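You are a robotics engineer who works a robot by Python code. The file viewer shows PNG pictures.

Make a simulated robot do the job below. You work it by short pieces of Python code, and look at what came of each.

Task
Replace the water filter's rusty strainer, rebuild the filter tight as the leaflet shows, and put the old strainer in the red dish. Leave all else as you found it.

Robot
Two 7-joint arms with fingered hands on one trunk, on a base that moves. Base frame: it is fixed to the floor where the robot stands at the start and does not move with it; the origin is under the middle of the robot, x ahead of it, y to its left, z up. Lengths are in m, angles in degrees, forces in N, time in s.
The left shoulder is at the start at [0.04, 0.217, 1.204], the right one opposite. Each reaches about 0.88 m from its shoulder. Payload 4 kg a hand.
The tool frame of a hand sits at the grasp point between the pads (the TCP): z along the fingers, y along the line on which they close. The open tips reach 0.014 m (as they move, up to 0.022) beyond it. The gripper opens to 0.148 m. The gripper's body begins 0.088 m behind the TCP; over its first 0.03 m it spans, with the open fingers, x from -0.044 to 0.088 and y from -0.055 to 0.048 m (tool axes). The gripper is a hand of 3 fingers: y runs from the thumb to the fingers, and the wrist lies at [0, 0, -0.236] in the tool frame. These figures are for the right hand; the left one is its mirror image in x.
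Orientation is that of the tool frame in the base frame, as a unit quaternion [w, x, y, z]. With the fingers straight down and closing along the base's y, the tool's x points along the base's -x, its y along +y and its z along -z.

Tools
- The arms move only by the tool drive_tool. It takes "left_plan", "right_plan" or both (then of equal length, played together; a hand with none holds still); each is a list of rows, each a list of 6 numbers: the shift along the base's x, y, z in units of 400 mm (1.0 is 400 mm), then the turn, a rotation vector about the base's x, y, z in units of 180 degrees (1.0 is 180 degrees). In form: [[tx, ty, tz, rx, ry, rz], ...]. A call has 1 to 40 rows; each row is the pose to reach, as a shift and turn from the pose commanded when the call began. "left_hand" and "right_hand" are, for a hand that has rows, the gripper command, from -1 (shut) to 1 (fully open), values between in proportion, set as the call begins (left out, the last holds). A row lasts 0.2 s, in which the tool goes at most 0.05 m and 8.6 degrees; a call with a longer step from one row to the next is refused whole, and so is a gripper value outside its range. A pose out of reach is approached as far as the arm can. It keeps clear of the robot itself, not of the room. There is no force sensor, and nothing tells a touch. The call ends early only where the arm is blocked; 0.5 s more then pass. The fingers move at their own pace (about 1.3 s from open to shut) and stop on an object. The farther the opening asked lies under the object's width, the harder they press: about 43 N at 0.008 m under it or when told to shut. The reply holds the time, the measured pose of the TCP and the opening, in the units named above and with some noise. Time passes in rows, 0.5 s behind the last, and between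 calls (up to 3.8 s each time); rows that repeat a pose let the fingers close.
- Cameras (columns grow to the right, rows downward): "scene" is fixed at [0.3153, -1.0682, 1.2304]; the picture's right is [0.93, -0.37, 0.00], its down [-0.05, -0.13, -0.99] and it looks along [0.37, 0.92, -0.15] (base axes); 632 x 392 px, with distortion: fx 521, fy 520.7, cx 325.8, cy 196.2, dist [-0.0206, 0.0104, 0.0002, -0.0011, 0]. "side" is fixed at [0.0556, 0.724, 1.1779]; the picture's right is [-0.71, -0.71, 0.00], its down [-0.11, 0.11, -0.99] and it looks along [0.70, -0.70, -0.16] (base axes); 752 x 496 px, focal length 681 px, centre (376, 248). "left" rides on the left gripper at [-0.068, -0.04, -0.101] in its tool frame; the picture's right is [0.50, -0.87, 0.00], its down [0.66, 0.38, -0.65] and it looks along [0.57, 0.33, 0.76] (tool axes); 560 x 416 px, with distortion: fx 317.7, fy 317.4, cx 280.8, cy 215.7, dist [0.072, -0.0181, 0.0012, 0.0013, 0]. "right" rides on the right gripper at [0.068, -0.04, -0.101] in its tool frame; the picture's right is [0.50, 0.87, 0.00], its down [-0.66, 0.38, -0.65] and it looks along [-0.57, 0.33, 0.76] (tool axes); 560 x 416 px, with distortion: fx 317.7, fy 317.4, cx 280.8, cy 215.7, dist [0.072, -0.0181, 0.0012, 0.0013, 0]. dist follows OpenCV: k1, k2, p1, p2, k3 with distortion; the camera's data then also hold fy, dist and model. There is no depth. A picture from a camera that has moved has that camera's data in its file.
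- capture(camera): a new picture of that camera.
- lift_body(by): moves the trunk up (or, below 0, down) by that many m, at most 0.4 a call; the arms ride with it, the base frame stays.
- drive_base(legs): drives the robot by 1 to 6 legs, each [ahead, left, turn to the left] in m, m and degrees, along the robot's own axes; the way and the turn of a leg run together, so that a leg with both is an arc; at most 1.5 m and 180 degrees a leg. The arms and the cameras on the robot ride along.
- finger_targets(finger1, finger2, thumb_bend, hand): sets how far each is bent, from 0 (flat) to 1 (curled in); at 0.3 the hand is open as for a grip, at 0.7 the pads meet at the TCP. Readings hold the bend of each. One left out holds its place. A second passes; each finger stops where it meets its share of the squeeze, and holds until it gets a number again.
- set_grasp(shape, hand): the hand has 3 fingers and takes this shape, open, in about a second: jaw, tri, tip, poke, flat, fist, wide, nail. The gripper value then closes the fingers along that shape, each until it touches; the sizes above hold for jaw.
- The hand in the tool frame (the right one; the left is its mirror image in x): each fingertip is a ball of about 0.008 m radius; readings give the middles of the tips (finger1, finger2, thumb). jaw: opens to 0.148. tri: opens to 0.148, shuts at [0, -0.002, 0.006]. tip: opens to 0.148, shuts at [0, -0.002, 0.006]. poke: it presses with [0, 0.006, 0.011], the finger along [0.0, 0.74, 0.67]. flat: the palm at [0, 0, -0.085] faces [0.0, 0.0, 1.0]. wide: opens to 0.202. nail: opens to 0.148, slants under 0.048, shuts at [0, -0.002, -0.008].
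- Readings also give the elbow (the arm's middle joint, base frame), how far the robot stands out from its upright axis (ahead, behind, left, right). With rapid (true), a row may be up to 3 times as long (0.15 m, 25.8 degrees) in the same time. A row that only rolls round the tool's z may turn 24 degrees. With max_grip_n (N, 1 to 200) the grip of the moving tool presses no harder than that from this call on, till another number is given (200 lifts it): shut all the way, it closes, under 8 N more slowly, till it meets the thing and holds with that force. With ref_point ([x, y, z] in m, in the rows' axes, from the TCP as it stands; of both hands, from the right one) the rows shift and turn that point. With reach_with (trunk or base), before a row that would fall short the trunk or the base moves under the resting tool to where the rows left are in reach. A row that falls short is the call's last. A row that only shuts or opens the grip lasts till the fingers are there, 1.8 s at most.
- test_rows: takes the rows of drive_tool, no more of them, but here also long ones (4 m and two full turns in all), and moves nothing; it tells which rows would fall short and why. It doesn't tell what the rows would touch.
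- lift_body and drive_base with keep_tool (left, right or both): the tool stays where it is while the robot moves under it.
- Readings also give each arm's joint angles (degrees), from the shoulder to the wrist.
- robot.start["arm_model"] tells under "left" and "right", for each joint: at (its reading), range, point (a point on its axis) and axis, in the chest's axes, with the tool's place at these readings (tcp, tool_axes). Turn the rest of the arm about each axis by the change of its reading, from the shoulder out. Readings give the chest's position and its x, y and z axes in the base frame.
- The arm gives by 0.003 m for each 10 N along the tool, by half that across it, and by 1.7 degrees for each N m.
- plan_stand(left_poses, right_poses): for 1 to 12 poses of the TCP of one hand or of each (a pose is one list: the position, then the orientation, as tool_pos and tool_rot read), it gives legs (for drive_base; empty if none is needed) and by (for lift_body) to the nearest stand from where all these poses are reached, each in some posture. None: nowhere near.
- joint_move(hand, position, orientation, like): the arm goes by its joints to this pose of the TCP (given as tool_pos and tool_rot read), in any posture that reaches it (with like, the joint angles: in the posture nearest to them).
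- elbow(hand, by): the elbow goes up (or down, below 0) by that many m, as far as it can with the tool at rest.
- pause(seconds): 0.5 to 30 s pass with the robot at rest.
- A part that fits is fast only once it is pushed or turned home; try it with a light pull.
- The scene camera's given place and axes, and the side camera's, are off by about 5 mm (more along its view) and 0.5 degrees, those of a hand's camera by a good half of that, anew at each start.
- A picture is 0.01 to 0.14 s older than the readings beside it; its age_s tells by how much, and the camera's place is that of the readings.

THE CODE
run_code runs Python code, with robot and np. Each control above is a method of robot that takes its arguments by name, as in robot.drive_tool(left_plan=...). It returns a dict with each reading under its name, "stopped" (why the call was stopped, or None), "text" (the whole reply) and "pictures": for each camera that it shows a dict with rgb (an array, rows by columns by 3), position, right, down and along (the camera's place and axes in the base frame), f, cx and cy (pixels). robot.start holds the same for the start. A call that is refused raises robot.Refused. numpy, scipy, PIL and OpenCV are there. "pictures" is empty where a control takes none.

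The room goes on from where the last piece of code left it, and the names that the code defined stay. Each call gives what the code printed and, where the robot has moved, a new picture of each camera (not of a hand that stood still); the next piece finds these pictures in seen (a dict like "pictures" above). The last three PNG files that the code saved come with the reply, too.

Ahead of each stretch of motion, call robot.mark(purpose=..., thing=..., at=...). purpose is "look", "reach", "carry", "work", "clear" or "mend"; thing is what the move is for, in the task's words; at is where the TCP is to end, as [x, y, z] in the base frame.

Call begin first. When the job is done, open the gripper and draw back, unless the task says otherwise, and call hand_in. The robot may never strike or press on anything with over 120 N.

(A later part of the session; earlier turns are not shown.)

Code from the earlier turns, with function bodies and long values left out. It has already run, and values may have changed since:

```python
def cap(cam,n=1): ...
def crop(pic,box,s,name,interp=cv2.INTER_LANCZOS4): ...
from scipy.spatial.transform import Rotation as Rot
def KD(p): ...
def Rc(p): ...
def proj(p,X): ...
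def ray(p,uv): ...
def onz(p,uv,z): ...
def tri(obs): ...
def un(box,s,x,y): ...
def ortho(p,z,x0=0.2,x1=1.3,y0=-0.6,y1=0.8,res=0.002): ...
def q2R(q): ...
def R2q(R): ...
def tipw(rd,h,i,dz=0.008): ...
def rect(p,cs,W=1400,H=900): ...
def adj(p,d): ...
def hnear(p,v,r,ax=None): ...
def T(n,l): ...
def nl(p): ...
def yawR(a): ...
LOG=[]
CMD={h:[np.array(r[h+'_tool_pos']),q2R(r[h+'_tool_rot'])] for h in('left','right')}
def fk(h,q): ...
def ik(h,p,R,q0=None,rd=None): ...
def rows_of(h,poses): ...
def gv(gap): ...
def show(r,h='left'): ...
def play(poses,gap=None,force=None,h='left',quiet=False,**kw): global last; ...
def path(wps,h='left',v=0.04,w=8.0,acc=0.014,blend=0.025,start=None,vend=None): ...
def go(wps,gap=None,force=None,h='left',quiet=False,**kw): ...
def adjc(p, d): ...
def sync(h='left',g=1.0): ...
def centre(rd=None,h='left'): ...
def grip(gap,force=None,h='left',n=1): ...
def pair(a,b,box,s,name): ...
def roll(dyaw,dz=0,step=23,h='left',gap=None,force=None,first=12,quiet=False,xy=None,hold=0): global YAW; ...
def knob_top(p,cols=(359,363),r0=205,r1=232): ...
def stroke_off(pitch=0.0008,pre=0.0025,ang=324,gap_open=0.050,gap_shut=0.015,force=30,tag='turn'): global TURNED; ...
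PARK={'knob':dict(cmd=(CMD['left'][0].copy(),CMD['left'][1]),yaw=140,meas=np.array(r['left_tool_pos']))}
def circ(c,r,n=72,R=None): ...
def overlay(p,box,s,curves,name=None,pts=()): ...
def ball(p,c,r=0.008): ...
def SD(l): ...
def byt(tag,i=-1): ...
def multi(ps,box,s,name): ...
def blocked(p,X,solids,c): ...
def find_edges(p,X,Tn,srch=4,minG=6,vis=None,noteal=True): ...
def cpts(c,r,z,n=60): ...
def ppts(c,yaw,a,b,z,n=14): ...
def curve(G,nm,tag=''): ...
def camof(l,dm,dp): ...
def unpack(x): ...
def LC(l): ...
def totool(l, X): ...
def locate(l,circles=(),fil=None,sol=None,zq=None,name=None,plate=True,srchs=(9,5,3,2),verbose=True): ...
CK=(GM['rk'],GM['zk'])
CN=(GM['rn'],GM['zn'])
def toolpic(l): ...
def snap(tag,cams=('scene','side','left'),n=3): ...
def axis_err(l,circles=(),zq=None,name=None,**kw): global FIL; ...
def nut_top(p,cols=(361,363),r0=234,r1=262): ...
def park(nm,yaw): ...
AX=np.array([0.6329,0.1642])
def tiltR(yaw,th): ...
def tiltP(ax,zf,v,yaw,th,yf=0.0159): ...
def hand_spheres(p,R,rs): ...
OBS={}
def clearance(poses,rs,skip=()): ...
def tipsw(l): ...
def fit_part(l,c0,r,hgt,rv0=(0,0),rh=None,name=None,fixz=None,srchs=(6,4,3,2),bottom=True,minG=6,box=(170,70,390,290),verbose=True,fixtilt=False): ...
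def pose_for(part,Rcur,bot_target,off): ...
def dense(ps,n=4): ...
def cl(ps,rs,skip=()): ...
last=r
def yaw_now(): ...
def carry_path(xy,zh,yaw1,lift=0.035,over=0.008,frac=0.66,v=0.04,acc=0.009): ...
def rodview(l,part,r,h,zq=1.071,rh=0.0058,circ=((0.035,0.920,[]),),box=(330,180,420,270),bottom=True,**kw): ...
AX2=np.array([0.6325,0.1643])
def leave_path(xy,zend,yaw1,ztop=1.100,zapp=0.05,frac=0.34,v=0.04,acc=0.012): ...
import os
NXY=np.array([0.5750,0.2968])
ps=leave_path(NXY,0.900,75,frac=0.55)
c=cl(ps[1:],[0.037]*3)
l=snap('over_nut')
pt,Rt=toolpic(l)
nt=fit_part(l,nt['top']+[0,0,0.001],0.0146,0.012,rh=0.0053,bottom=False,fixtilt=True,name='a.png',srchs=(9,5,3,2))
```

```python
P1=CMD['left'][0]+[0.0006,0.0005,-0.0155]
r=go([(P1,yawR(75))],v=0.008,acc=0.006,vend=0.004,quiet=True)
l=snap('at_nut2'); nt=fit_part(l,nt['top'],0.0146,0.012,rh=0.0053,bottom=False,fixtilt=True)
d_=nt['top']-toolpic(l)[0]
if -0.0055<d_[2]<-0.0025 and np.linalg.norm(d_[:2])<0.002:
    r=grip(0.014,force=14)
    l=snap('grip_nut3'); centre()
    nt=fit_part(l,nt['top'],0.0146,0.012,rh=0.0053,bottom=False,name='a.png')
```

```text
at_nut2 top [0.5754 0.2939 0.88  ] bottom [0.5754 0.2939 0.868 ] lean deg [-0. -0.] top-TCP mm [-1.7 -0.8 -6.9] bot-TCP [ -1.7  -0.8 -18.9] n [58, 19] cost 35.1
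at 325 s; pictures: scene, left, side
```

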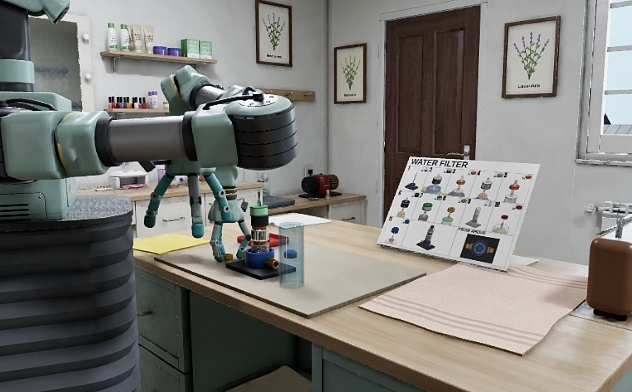

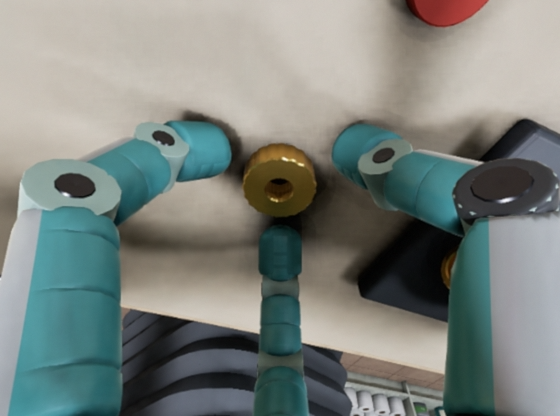

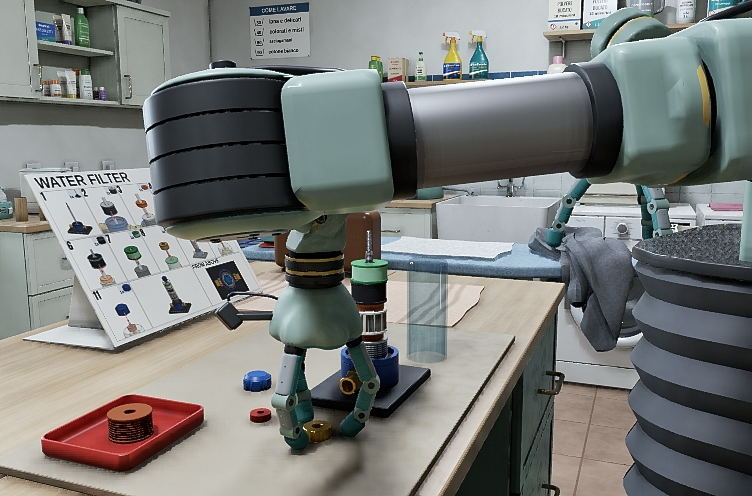

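```python
l=byt('at_nut2'); nt=fit_part(l,[0.5768,0.2955,0.8828],0.0146,0.012,rh=None,bottom=True,fixtilt=True,fixz=0.00005,name='b.png')
d_=nt['top']-toolpic(l)[0]
if np.linalg.norm(d_[:2])<0.002:
    r=grip(0.014,force=14)
    l=snap('grip_nut3'); centre()
    nt=fit_part(l,nt['top'],0.0146,0.012,rh=None,bottom=True,fixtilt=True,fixz=0.00005,name='a.png')
    crop(l['side'],(270,390,380,460),8,'c.png')
```

```text
at_nut2 top [0.5766 0.2953 0.8828] bottom [0.5766 0.2953 0.8708] lean deg [-0.1 -0.1] top-TCP mm [-0.5  0.6 -4.1] bot-TCP [ -0.5   0.6 -16.1] n [60, 21] cost 42.5
t 326.3 stop None pos [0.5752 0.2953 0.8859] err mm [-0.4 -2.   1.4] rot err [-0.   0.3  0.1] gap 0.0273 bend [0.64, 0.64, 0.63]
  q [81.9, 56.6, -93.9, 111.3, -128.3, 98.2, 10.7] tips [[-0.017, 0.0107, 0.0053], [0.0172, 0.0097, 0.0057], [0.0006, -0.0197, 0.0059]]
  centre tool mm [-0.2  0.1  5.6] R mm 11.9 world [0.5751 0.2955 0.8803]
grip_nut3 top [0.5764 0.2941 0.8828] bottom [0.5764 0.2941 0.8708] lean deg [-0. -0.] top-TCP mm [-0.7 -0.7 -4. ] bot-TCP [ -0.7  -0.7 -16. ] n [37, 16] cost 22.1
at 326 s; pictures: scene, left, side, b.png, a.png, c.png
```

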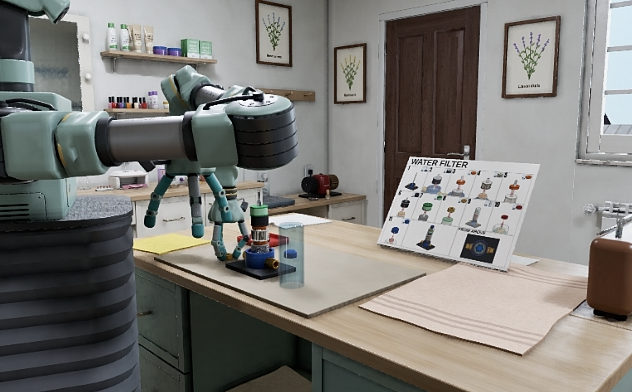

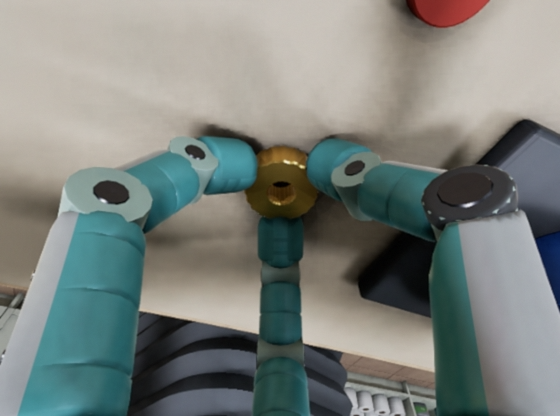

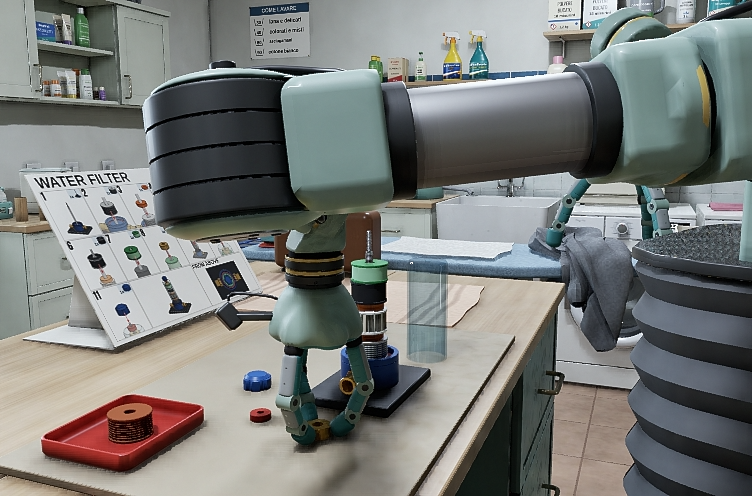

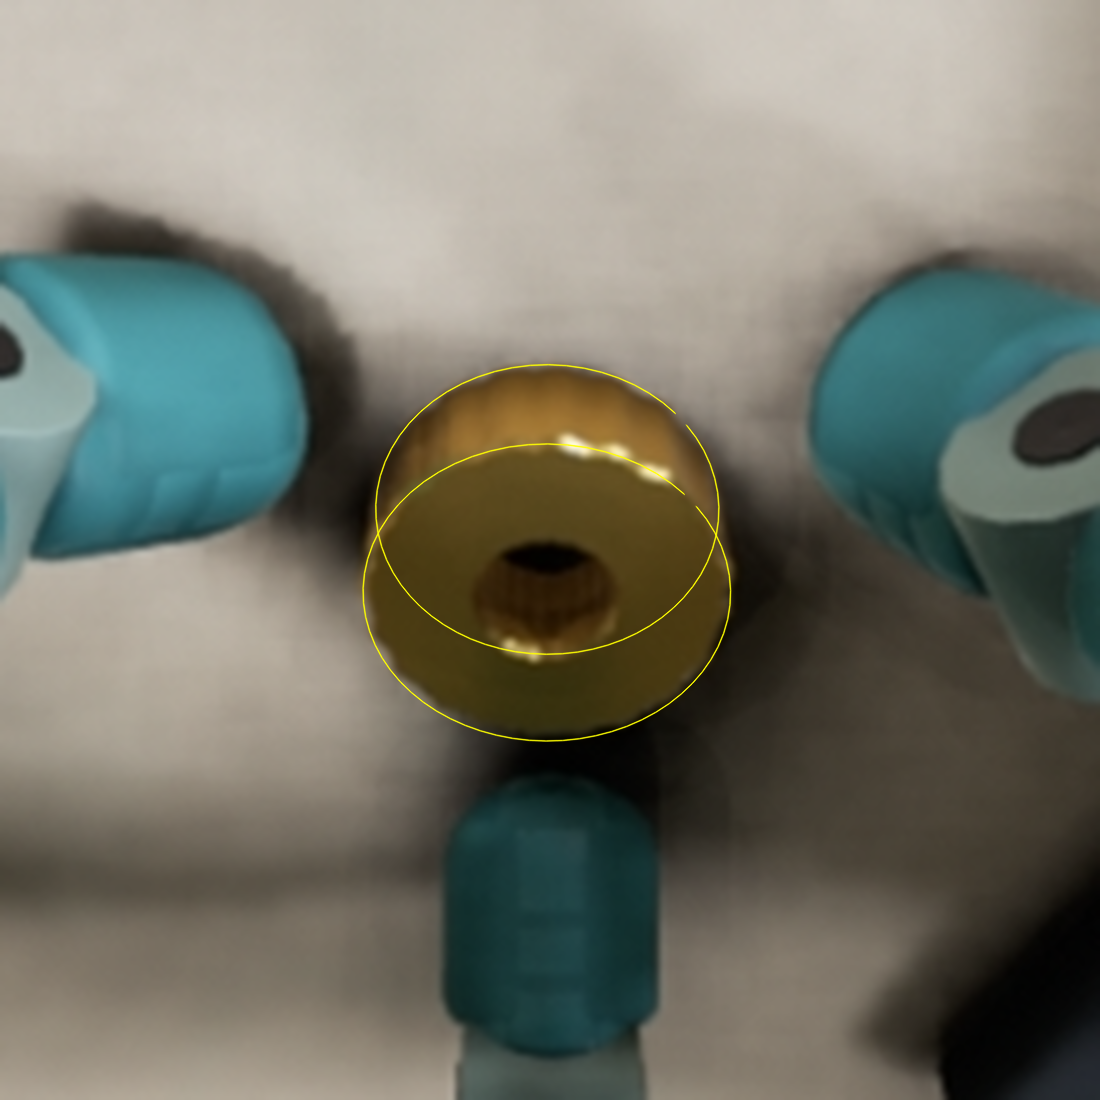

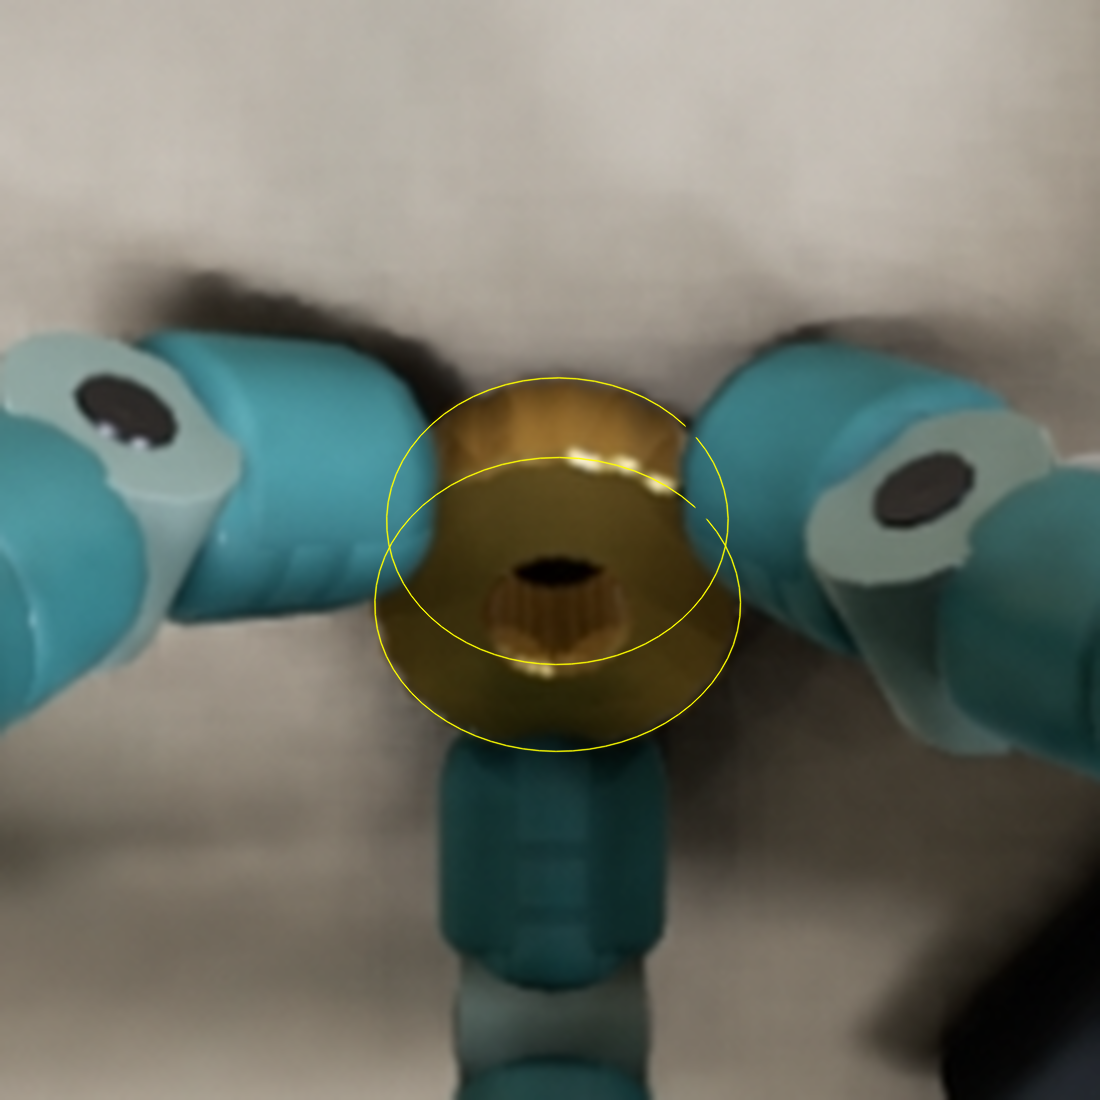

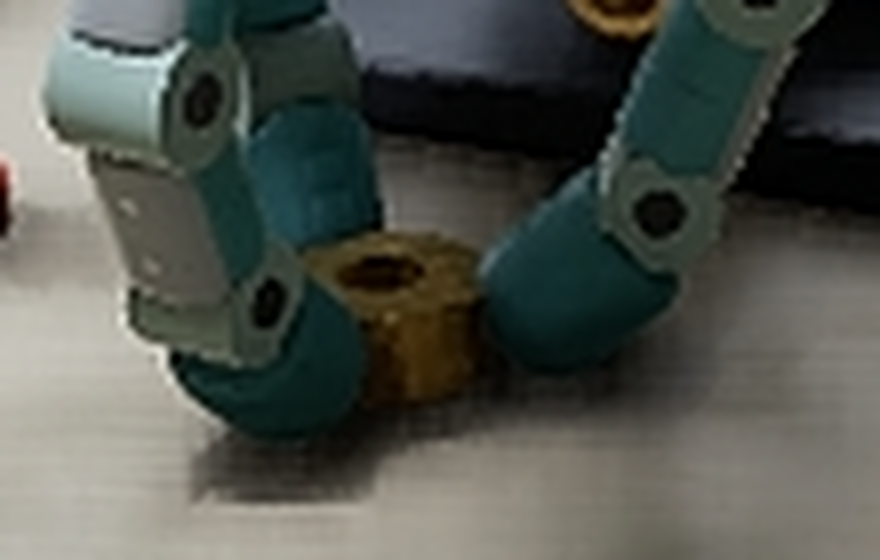

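```python
OBS.pop('nut',None); SOL=[(0.035,0.87,0.92),(0.022,0.92,1.0316),(0.005,0.9,1.071)]
robot.mark(purpose='carry',thing='brass nut onto the rod',at=[*map(float,AX2),1.054])
ps=carry_path(np.array([0.6330,0.1650]),1.0925,75,over=0.016,frac=0.48); c=cl(ps[2:],[0.020]*3); print(len(ps),c)
assert c['tip'][0]>8 and c.get('stack',(99,))[0]>10
r=play(ps)
l=snap('nut_over'); g,A=rodview(l,nt,0.0146,0.012,rh=None,fixtilt=True,fixz=0.0001)
os.remove('a.png')
```

```text
13 {'mat': (11.9, 0, 'f150'), 'tip': (13.9, 32, 'f30')}
t 329.9 stop None pos [0.6333 0.1616 1.0933] err mm [ 0.3 -3.4  0.8] rot err [0.  0.2 0. ] gap 0.0272 bend [0.64, 0.64, 0.63]
  q [105.2, 33.6, -89.4, 95.5, -118.1, 120.9, 6.6] tips [[-0.0174, 0.0089, 0.0046], [0.0172, 0.0097, 0.0057], [0.0006, -0.0197, 0.0059]]
nut_over top [0.6336 0.1617 1.0883] bottom [0.6336 0.1617 1.0763] lean deg [-0. -0.] top-TCP mm [-0.8 -0.8 -4. ] bot-TCP [ -0.8  -0.8 -16. ] n [34, 16] cost 14.4
  rod [0.634  0.1635] rod-top mm [0.4 1.8] rod-bot mm [0.4 1.8] rod-TCP [-0.4  1.1] plate yaw 21.5 tool-CMD [ 1.4 -2.6 -0.2]
at 330 s; pictures: scene, left, side, b.png, c.png
```

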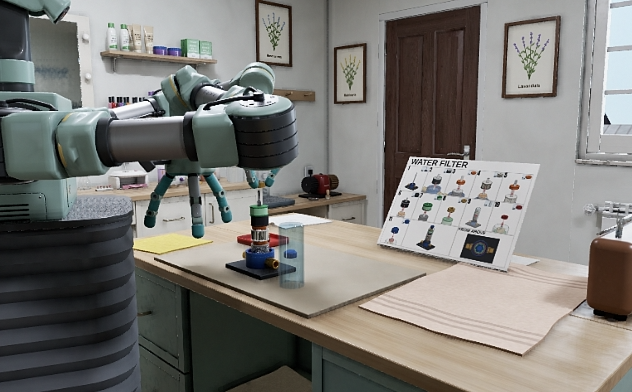

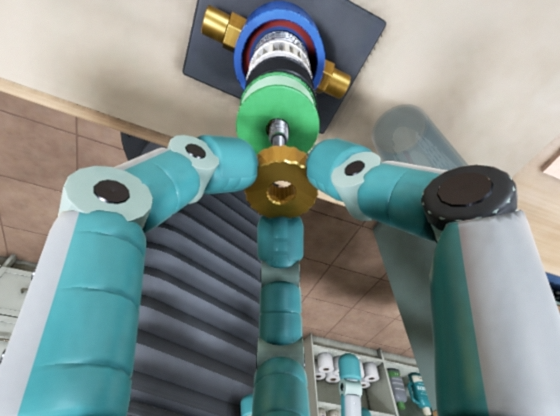

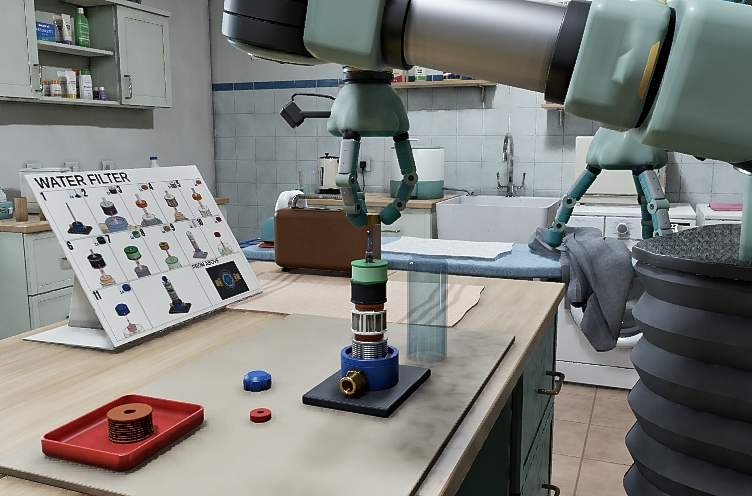

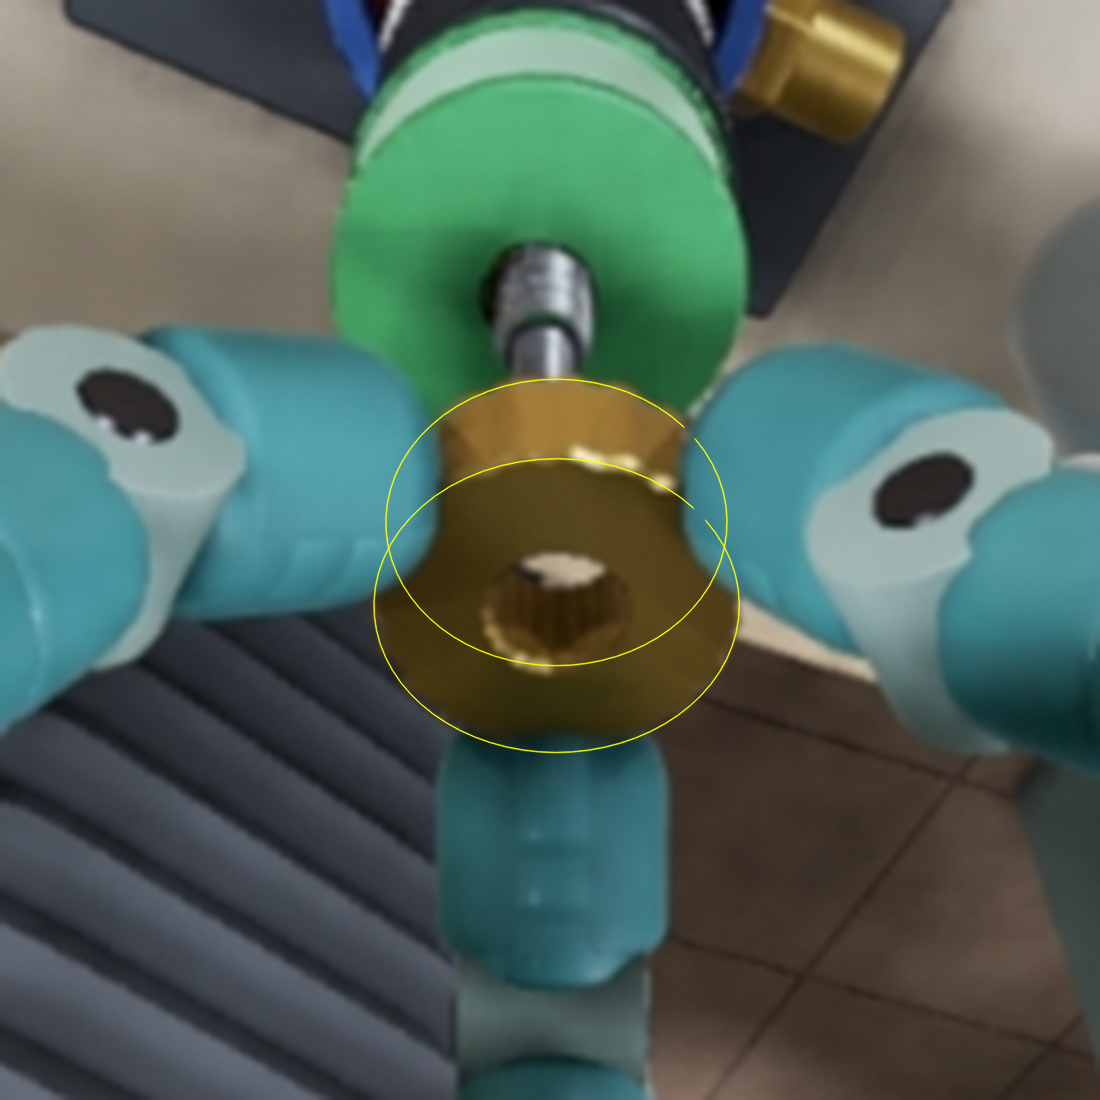

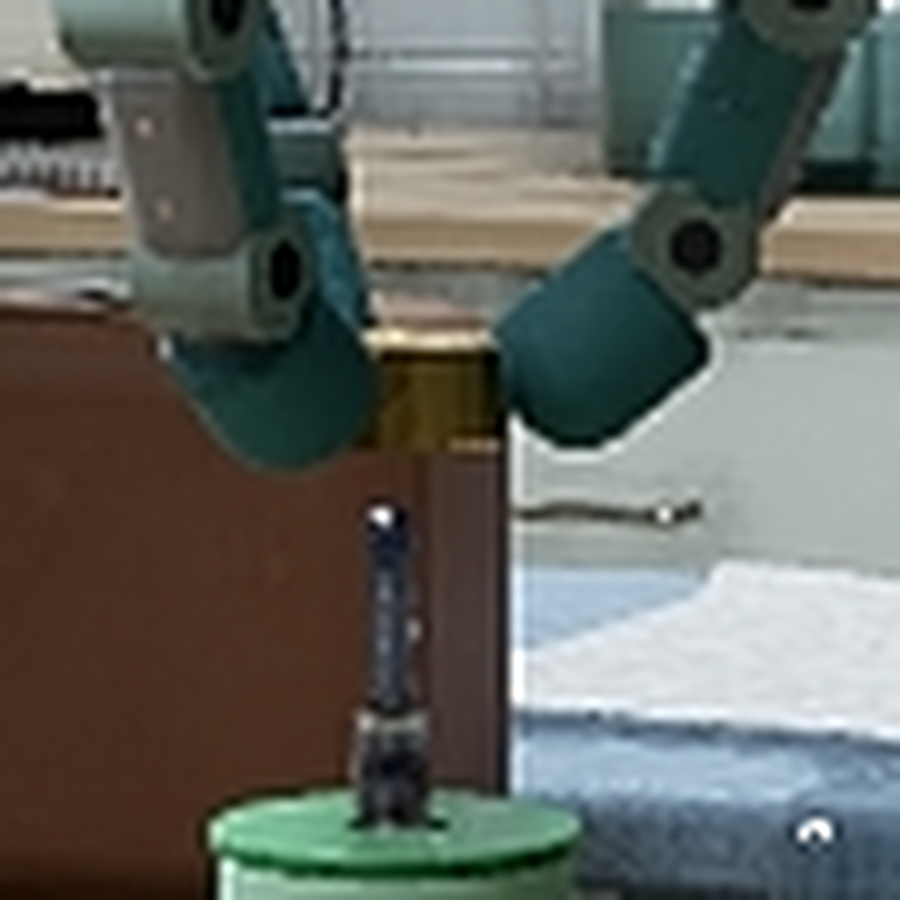

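```python
P1=CMD['left'][0]+[-0.0005,0.0002,0]
r=go([(P1+[0,0,-0.003],yawR(75)),(np.r_[P1[:2],1.0630],yawR(75))],v=0.010,acc=0.005,vend=0.005,blend=0.002)
l=snap('nut_tip'); g,A=rodview(l,nt,0.0146,0.012,zq=1.05,rh=None,fixtilt=True,fixz=0.0001,box=(330,200,420,290))
os.remove('a.png')
```

```text
t 331.3 stop None pos [0.6336 0.1647 1.0641] err mm [ 1.1 -0.5  1.1] rot err [0.  0.2 0.1] gap 0.0273 bend [0.64, 0.64, 0.63]
  q [101.7, 34.5, -89.4, 97.6, -119.4, 118.1, 9.1] tips [[-0.0174, 0.0089, 0.0046], [0.017, 0.0093, 0.0054], [0.0006, -0.0197, 0.0059]]
nut_tip top [0.6336 0.1616 1.0581] bottom [0.6336 0.1616 1.0461] lean deg [-0.1 -0. ] top-TCP mm [-0.7 -0.8 -4. ] bot-TCP [ -0.7  -0.8 -16. ] n [35, 15] cost 18.3
  rod [0.6343 0.1622] rod-top mm [0.7 0.6] rod-bot mm [0.7 0.6] rod-TCP [ 0.  -0.2] plate yaw 21.5 tool-CMD [ 1.8 -2.8 -0.9]
at 331 s; pictures: scene, left, side, b.png, c.png
```

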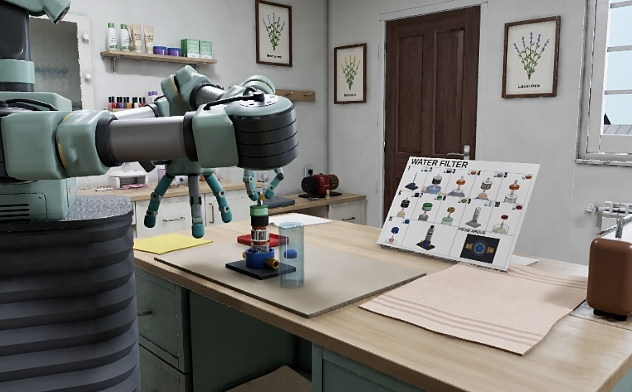

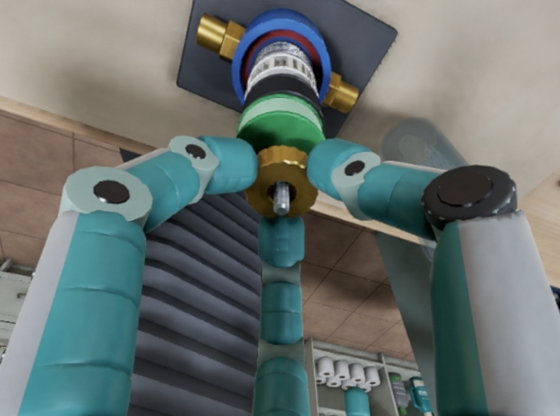

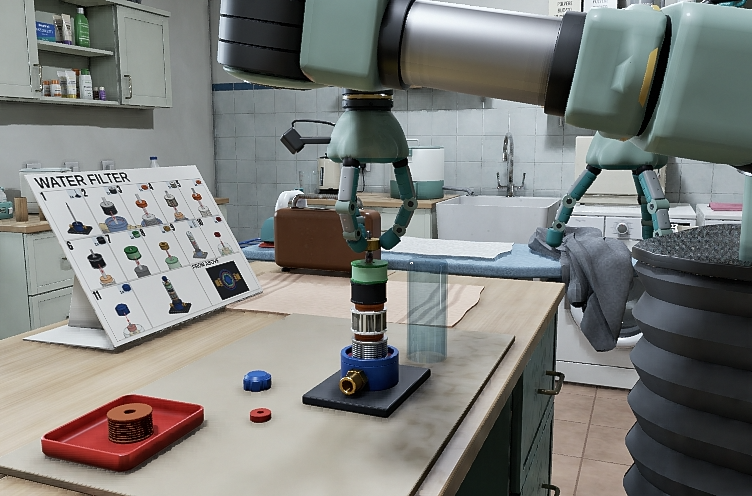

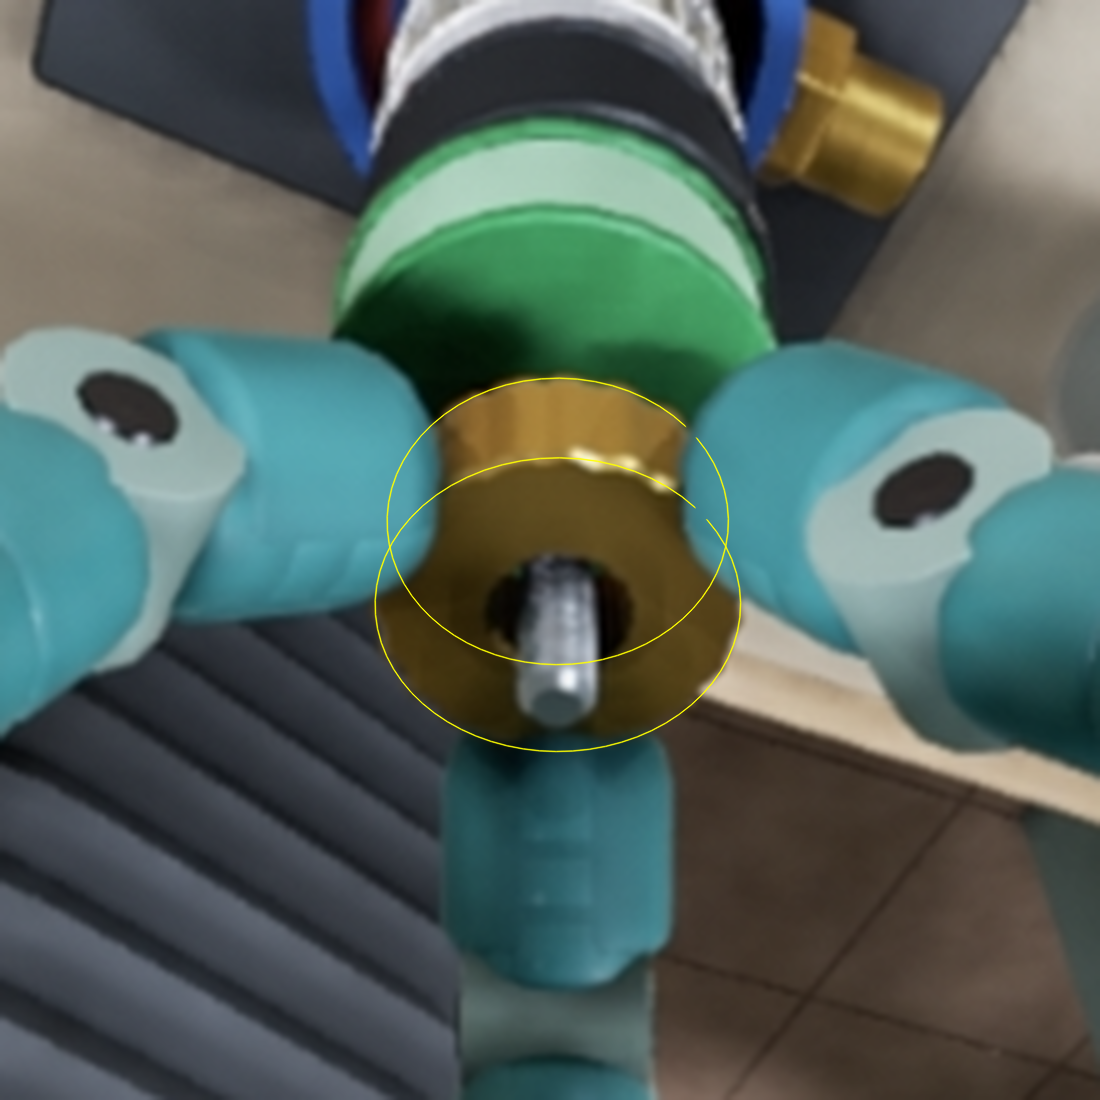

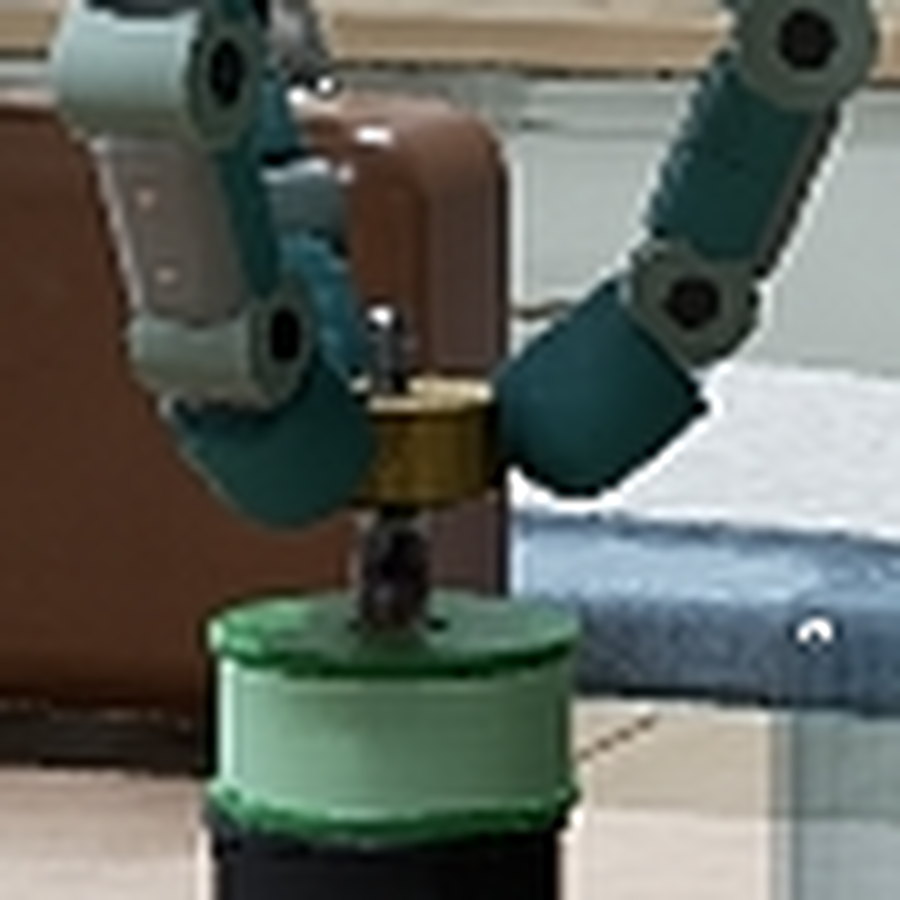

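```python
P1=CMD['left'][0]+[-0.0001,-0.0004,0]
r=play([(P1+[0,0,-dz],yawR(75)) for dz in (0.0015,0.004,0.0065,0.0085)])
l=snap('nut_start'); g2,A=rodview(l,g,0.0146,0.012,zq=1.05,rh=None,fixtilt=True,fixz=0.001,box=(330,200,420,290))
multi([byt('nut_tip')['side'],l['side'],LOG[45]['side']],(345,222,395,272),10,'c.png')
multi([byt('nut_tip')['left'],l['left']],(230,130,330,250),6,'b.png')
os.remove('a.png')
```

```text
t 332.4 stop None pos [0.6319 0.1634 1.0576] err mm [-0.5 -1.4  3.1] rot err [0.  0.2 0.1] gap 0.0273 bend [0.64, 0.64, 0.63]
  q [101.0, 34.6, -89.5, 97.8, -119.7, 117.5, 9.5] tips [[-0.0174, 0.0089, 0.0046], [0.017, 0.0093, 0.0054], [0.0006, -0.0197, 0.0059]]
nut_start top [0.6326 0.1621 1.0523] bottom [0.6326 0.1622 1.0403] lean deg [-0. -0.] top-TCP mm [-1.3 -1.4 -5. ] bot-TCP [ -1.3  -1.3 -17. ] n [37, 15] cost 18.0
  rod [0.6336 0.1632] rod-top mm [1.1 1. ] rod-bot mm [1.1 1. ] rod-TCP [-0.2 -0.3] plate yaw 21.6 tool-CMD [ 1.4 -1.3  2.8]
at 332 s; pictures: scene, left, side, c.png, b.png
```

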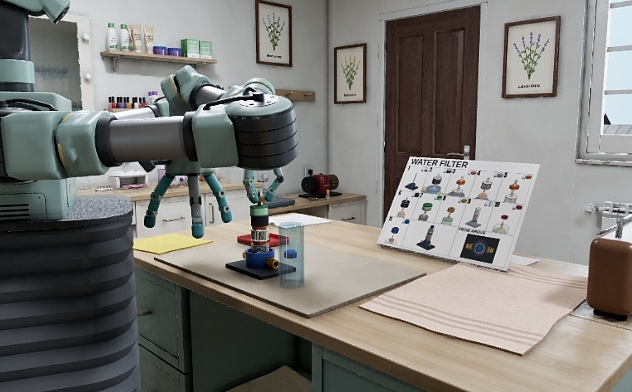

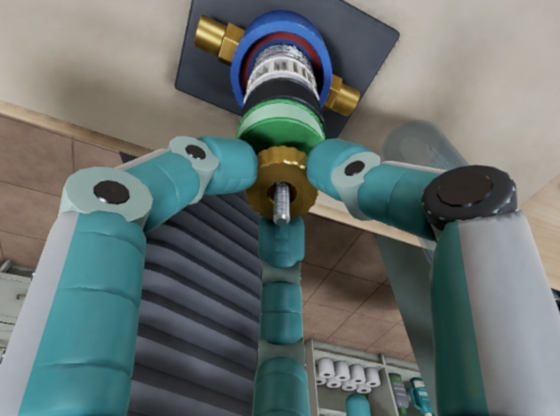

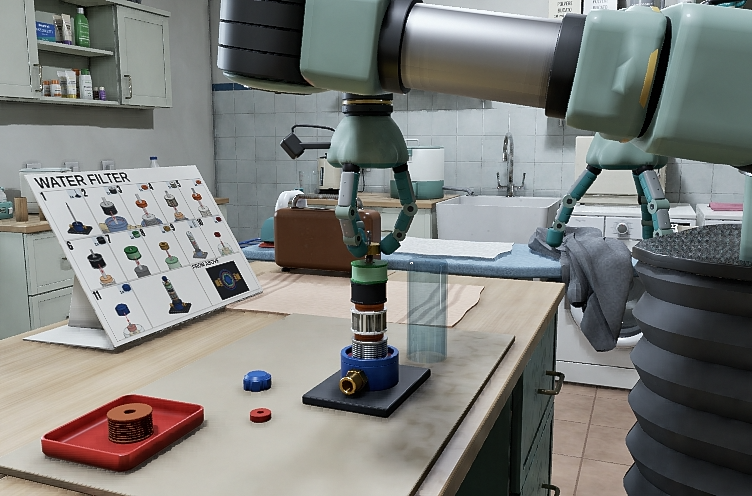

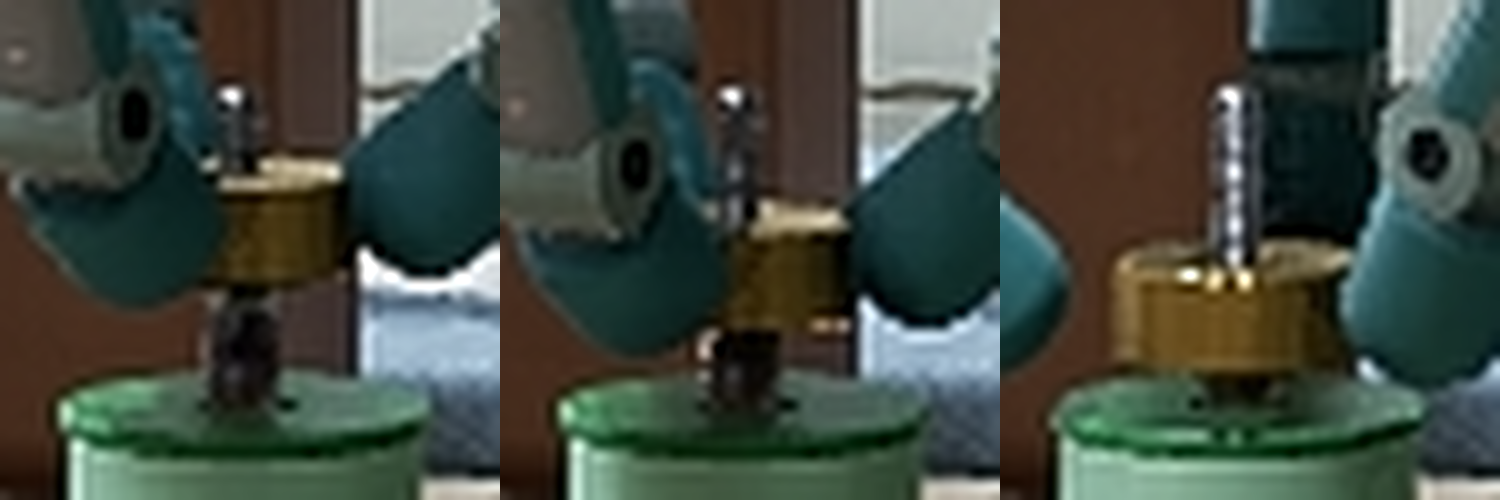

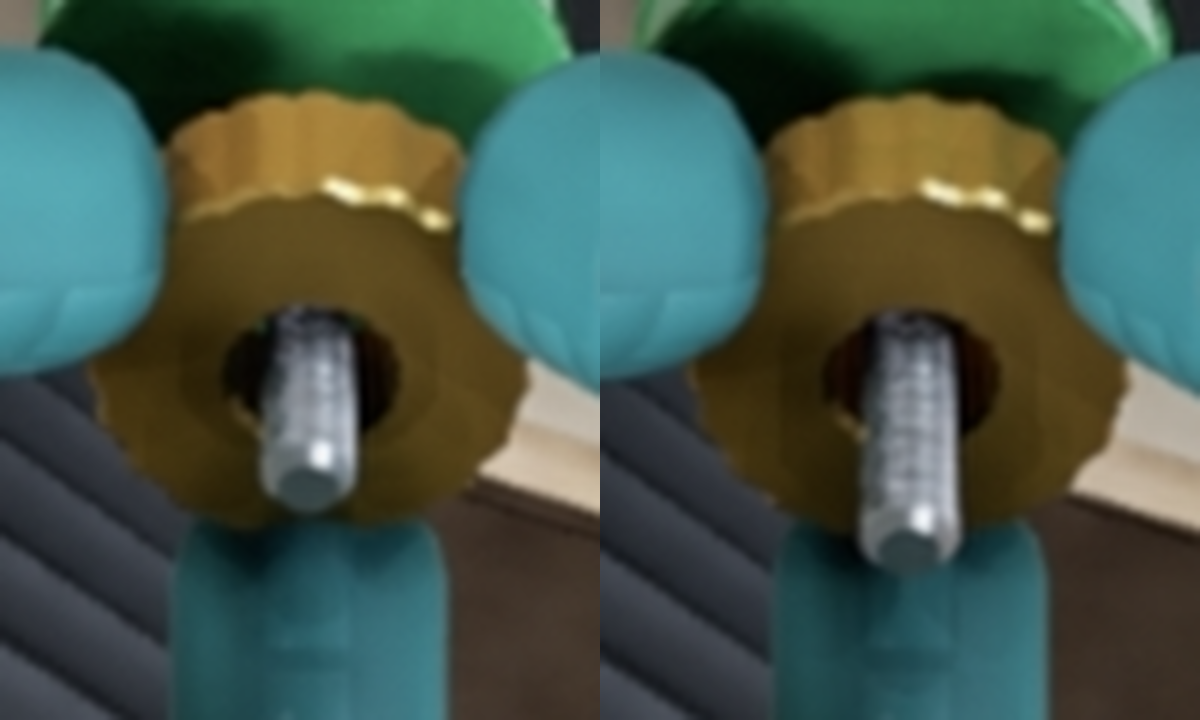

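```python
robot.mark(purpose='work',thing='brass nut: screw it on',at=[*map(float,CMD['left'][0][:2]),1.047])
YAW=75
r=roll(-163,0.0,first=8,step=20,force=16); centre(); ON=163
l=snap('nut_on1'); print(toolpic(l)[0]-CMD['left'][0],nut_top(l['side']))
multi([byt('nut_start')['side'],l['side'],LOG[45]['side']],(345,222,395,272),10,'c.png')
multi([byt('nut_start')['left'],l['left']],(220,110,340,260),6,'b.png')
```

```text
t 335.1 stop None pos [0.6327 0.1635 1.0552] err mm [ 0.3 -1.3  0.7] rot err [-0.1 -0.1  0.1] gap 0.0267 bend [0.64, 0.64, 0.63]
  q [110.6, 33.8, -104.8, 98.4, -105.5, 101.9, -147.7] tips [[-0.0174, 0.0089, 0.0046], [0.017, 0.0093, 0.0054], [0.0006, -0.0197, 0.0059]]
  centre tool mm [-0.1 -0.2  5.3] R mm 11.5 world [0.6325 0.1634 1.0499]
[ 0.0017 -0.0021  0.0003] 245.22
at 335 s; pictures: scene, left, side, c.png, b.png
```

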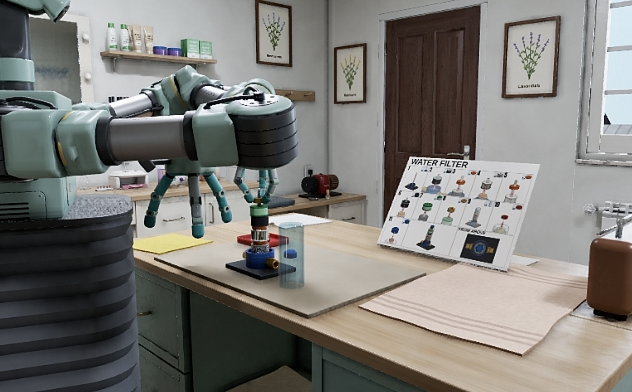

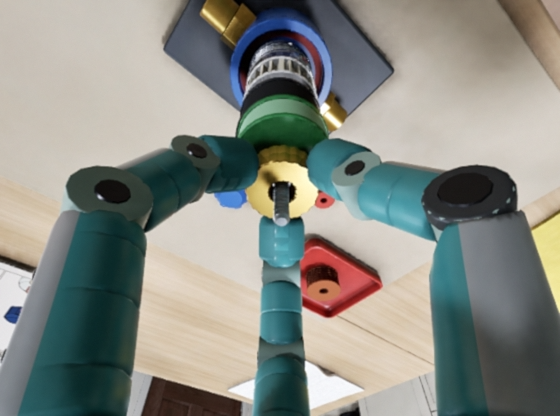

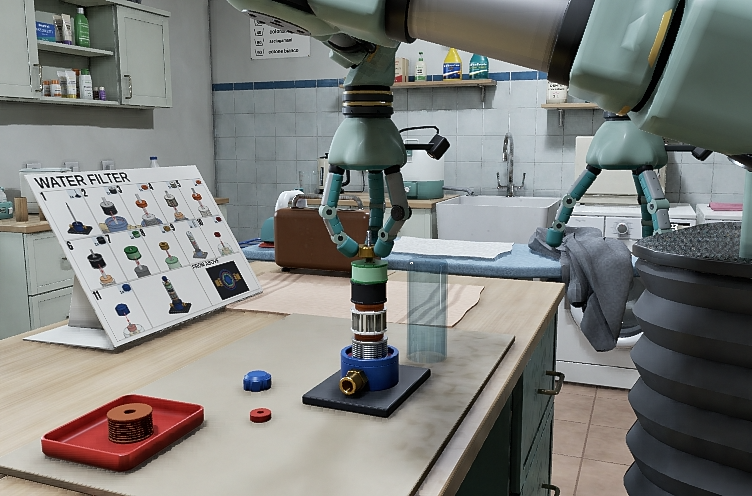

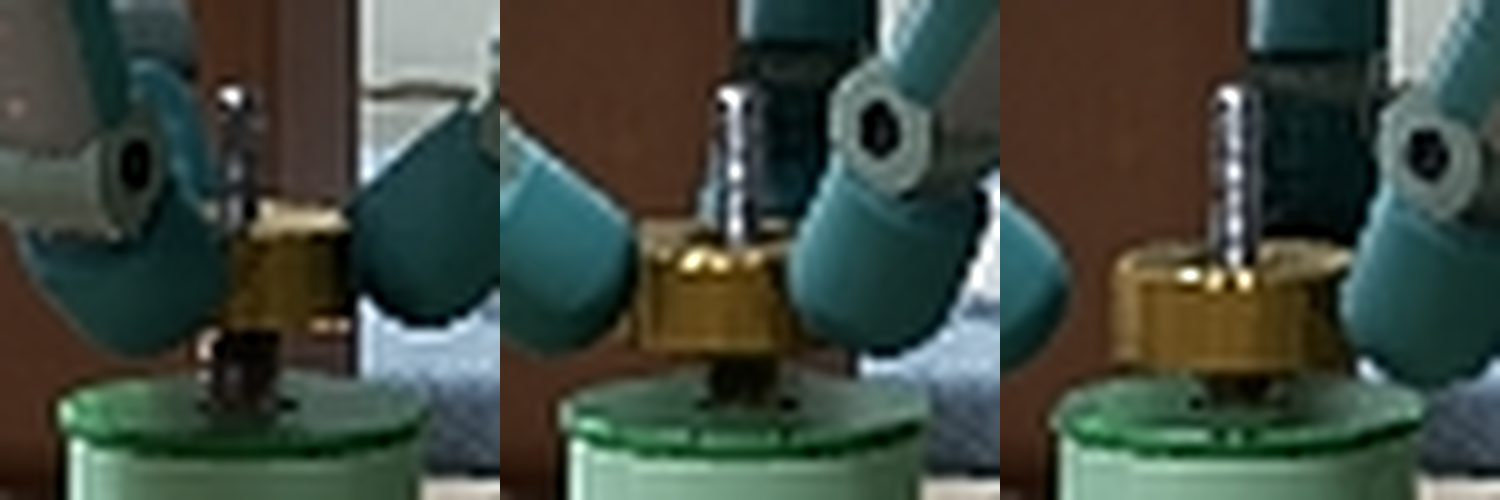

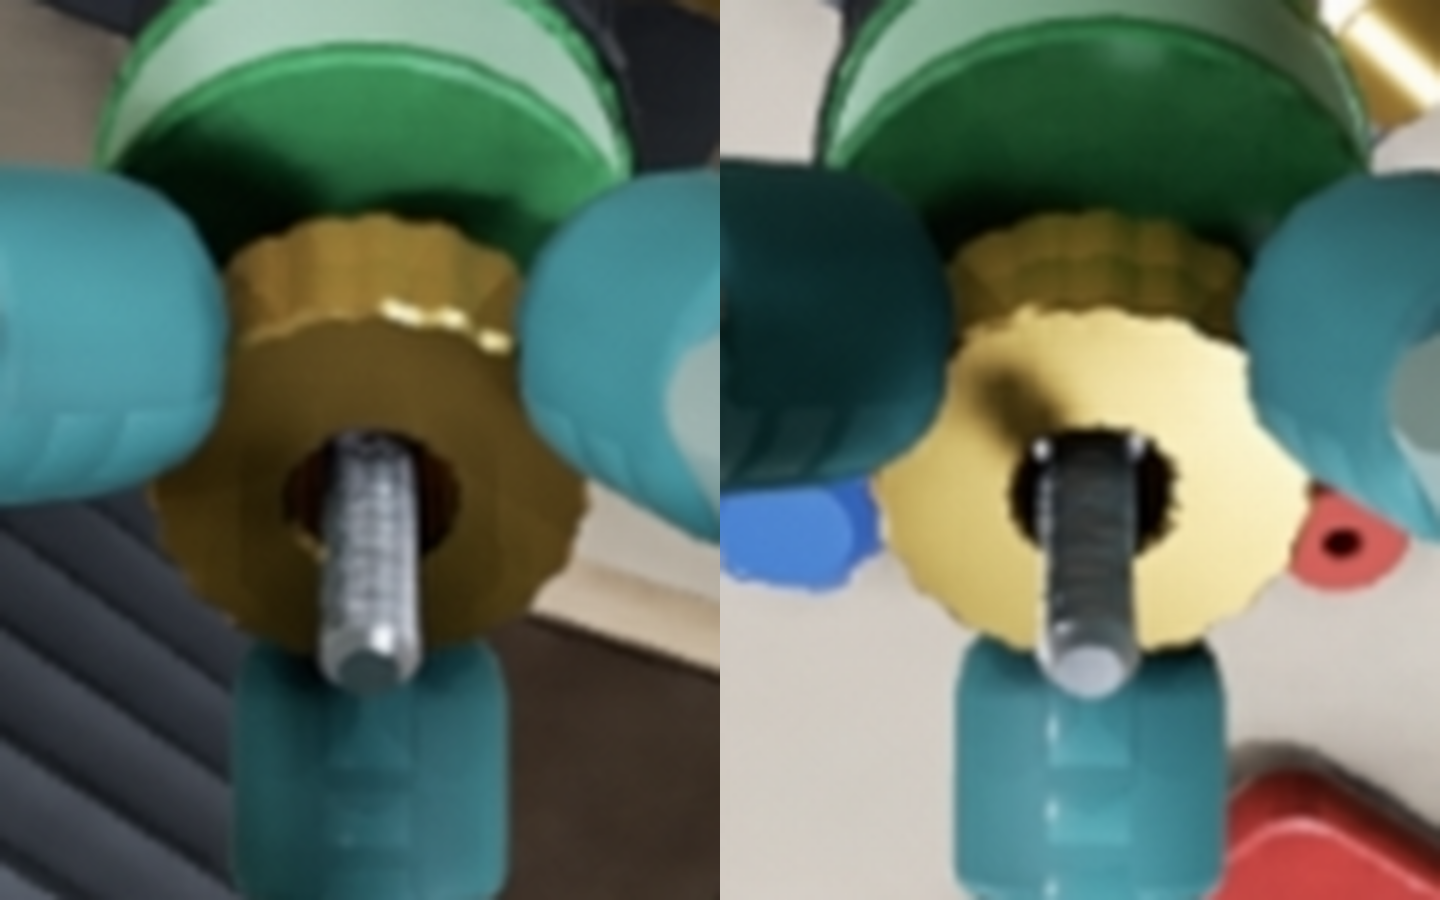

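```python
def nut_bot(p,cols=(361,365),r0=250,r1=268):
    im=p['rgb'].astype(float)[r0:r1,cols[0]:cols[1]].mean(1); b=(im[:,0]-im[:,1])/(im[:,0]+im[:,1]+1)
    k=np.argmax(b<-0.03); return round(r0+k-1+(b[k-1]+0.03)/(b[k-1]-b[k]+1e-9),2)
def tips_ang(rd=None):
    t=np.array((rd or last)['left_fingertips']); return np.round(np.degrees(np.arctan2(t[:,1],t[:,0]))-[150,30,-90],1),np.round(np.hypot(t[:,0],t[:,1])*1000,1)
def screw(ang,pitch,pre,gap,force,hold=1,step=23,first=8):
    """close, then turn clockwise by ang while pressing pre and following the pitch"""
    global YAW
    n=1
    while True:
        i=np.arange(n); st_=np.minimum(step,np.minimum(first*(i+1),12*(n-i)))
        if st_.sum()>=ang: break
        n+=1
    a=np.cumsum(st_)/st_.sum()*ang; p0,R0=CMD['left']
    pr=np.minimum(pre,np.r_[0.7*pre,0.7*pre+0.00012*np.arange(1,n)])
    ps=[(p0,R0)]*hold+[(p0-[0,0,pr[i]+pitch*a[i]/360],Rot.from_euler('z',-a[i],degrees=True)*R0) for i in range(n)]
    YAW-=ang
    return play(ps,gap,force,quiet=True)
AXN=np.array([0.6328,0.1644])
r=roll(324,1.0535-CMD['left'][0][2],gap=0.042,hold=1,quiet=True,xy=AXN)
l=snap('nut_back1'); f,A=locate(l,[(0.035,0.920,[])],zq=1.05,verbose=False); print('rod-TCP',np.round((A-toolpic(l)[0])[:2]*1000,1),toolpic(l)[0][2])
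multi([byt('nut_on1')['side'],l['side'],LOG[44]['side']],(345,222,395,272),10,'c.png')
multi([l['left'],LOG[45]['left']],(220,110,340,260),6,'b.png')
print([(x['tag'],nut_bot(x['side'])) for x in [LOG[30],LOG[35],LOG[39],LOG[41],LOG[43],LOG[45],byt('nut_on1'),l]])
```

```text
rod-TCP [ 5.2 -0.2] 1.0550940309484573
[('at_nut', np.float64(262.43)), ('nut_recentred', np.float64(262.17)), ('back', np.float64(261.48)), ('back', np.float64(261.1)), ('back', np.float64(260.03)), ('back', np.float64(259.03)), ('nut_on1', np.float64(259.24)), ('nut_back1', np.float64(258.85))]
at 340 s; pictures: scene, left, side, c.png, b.png
```

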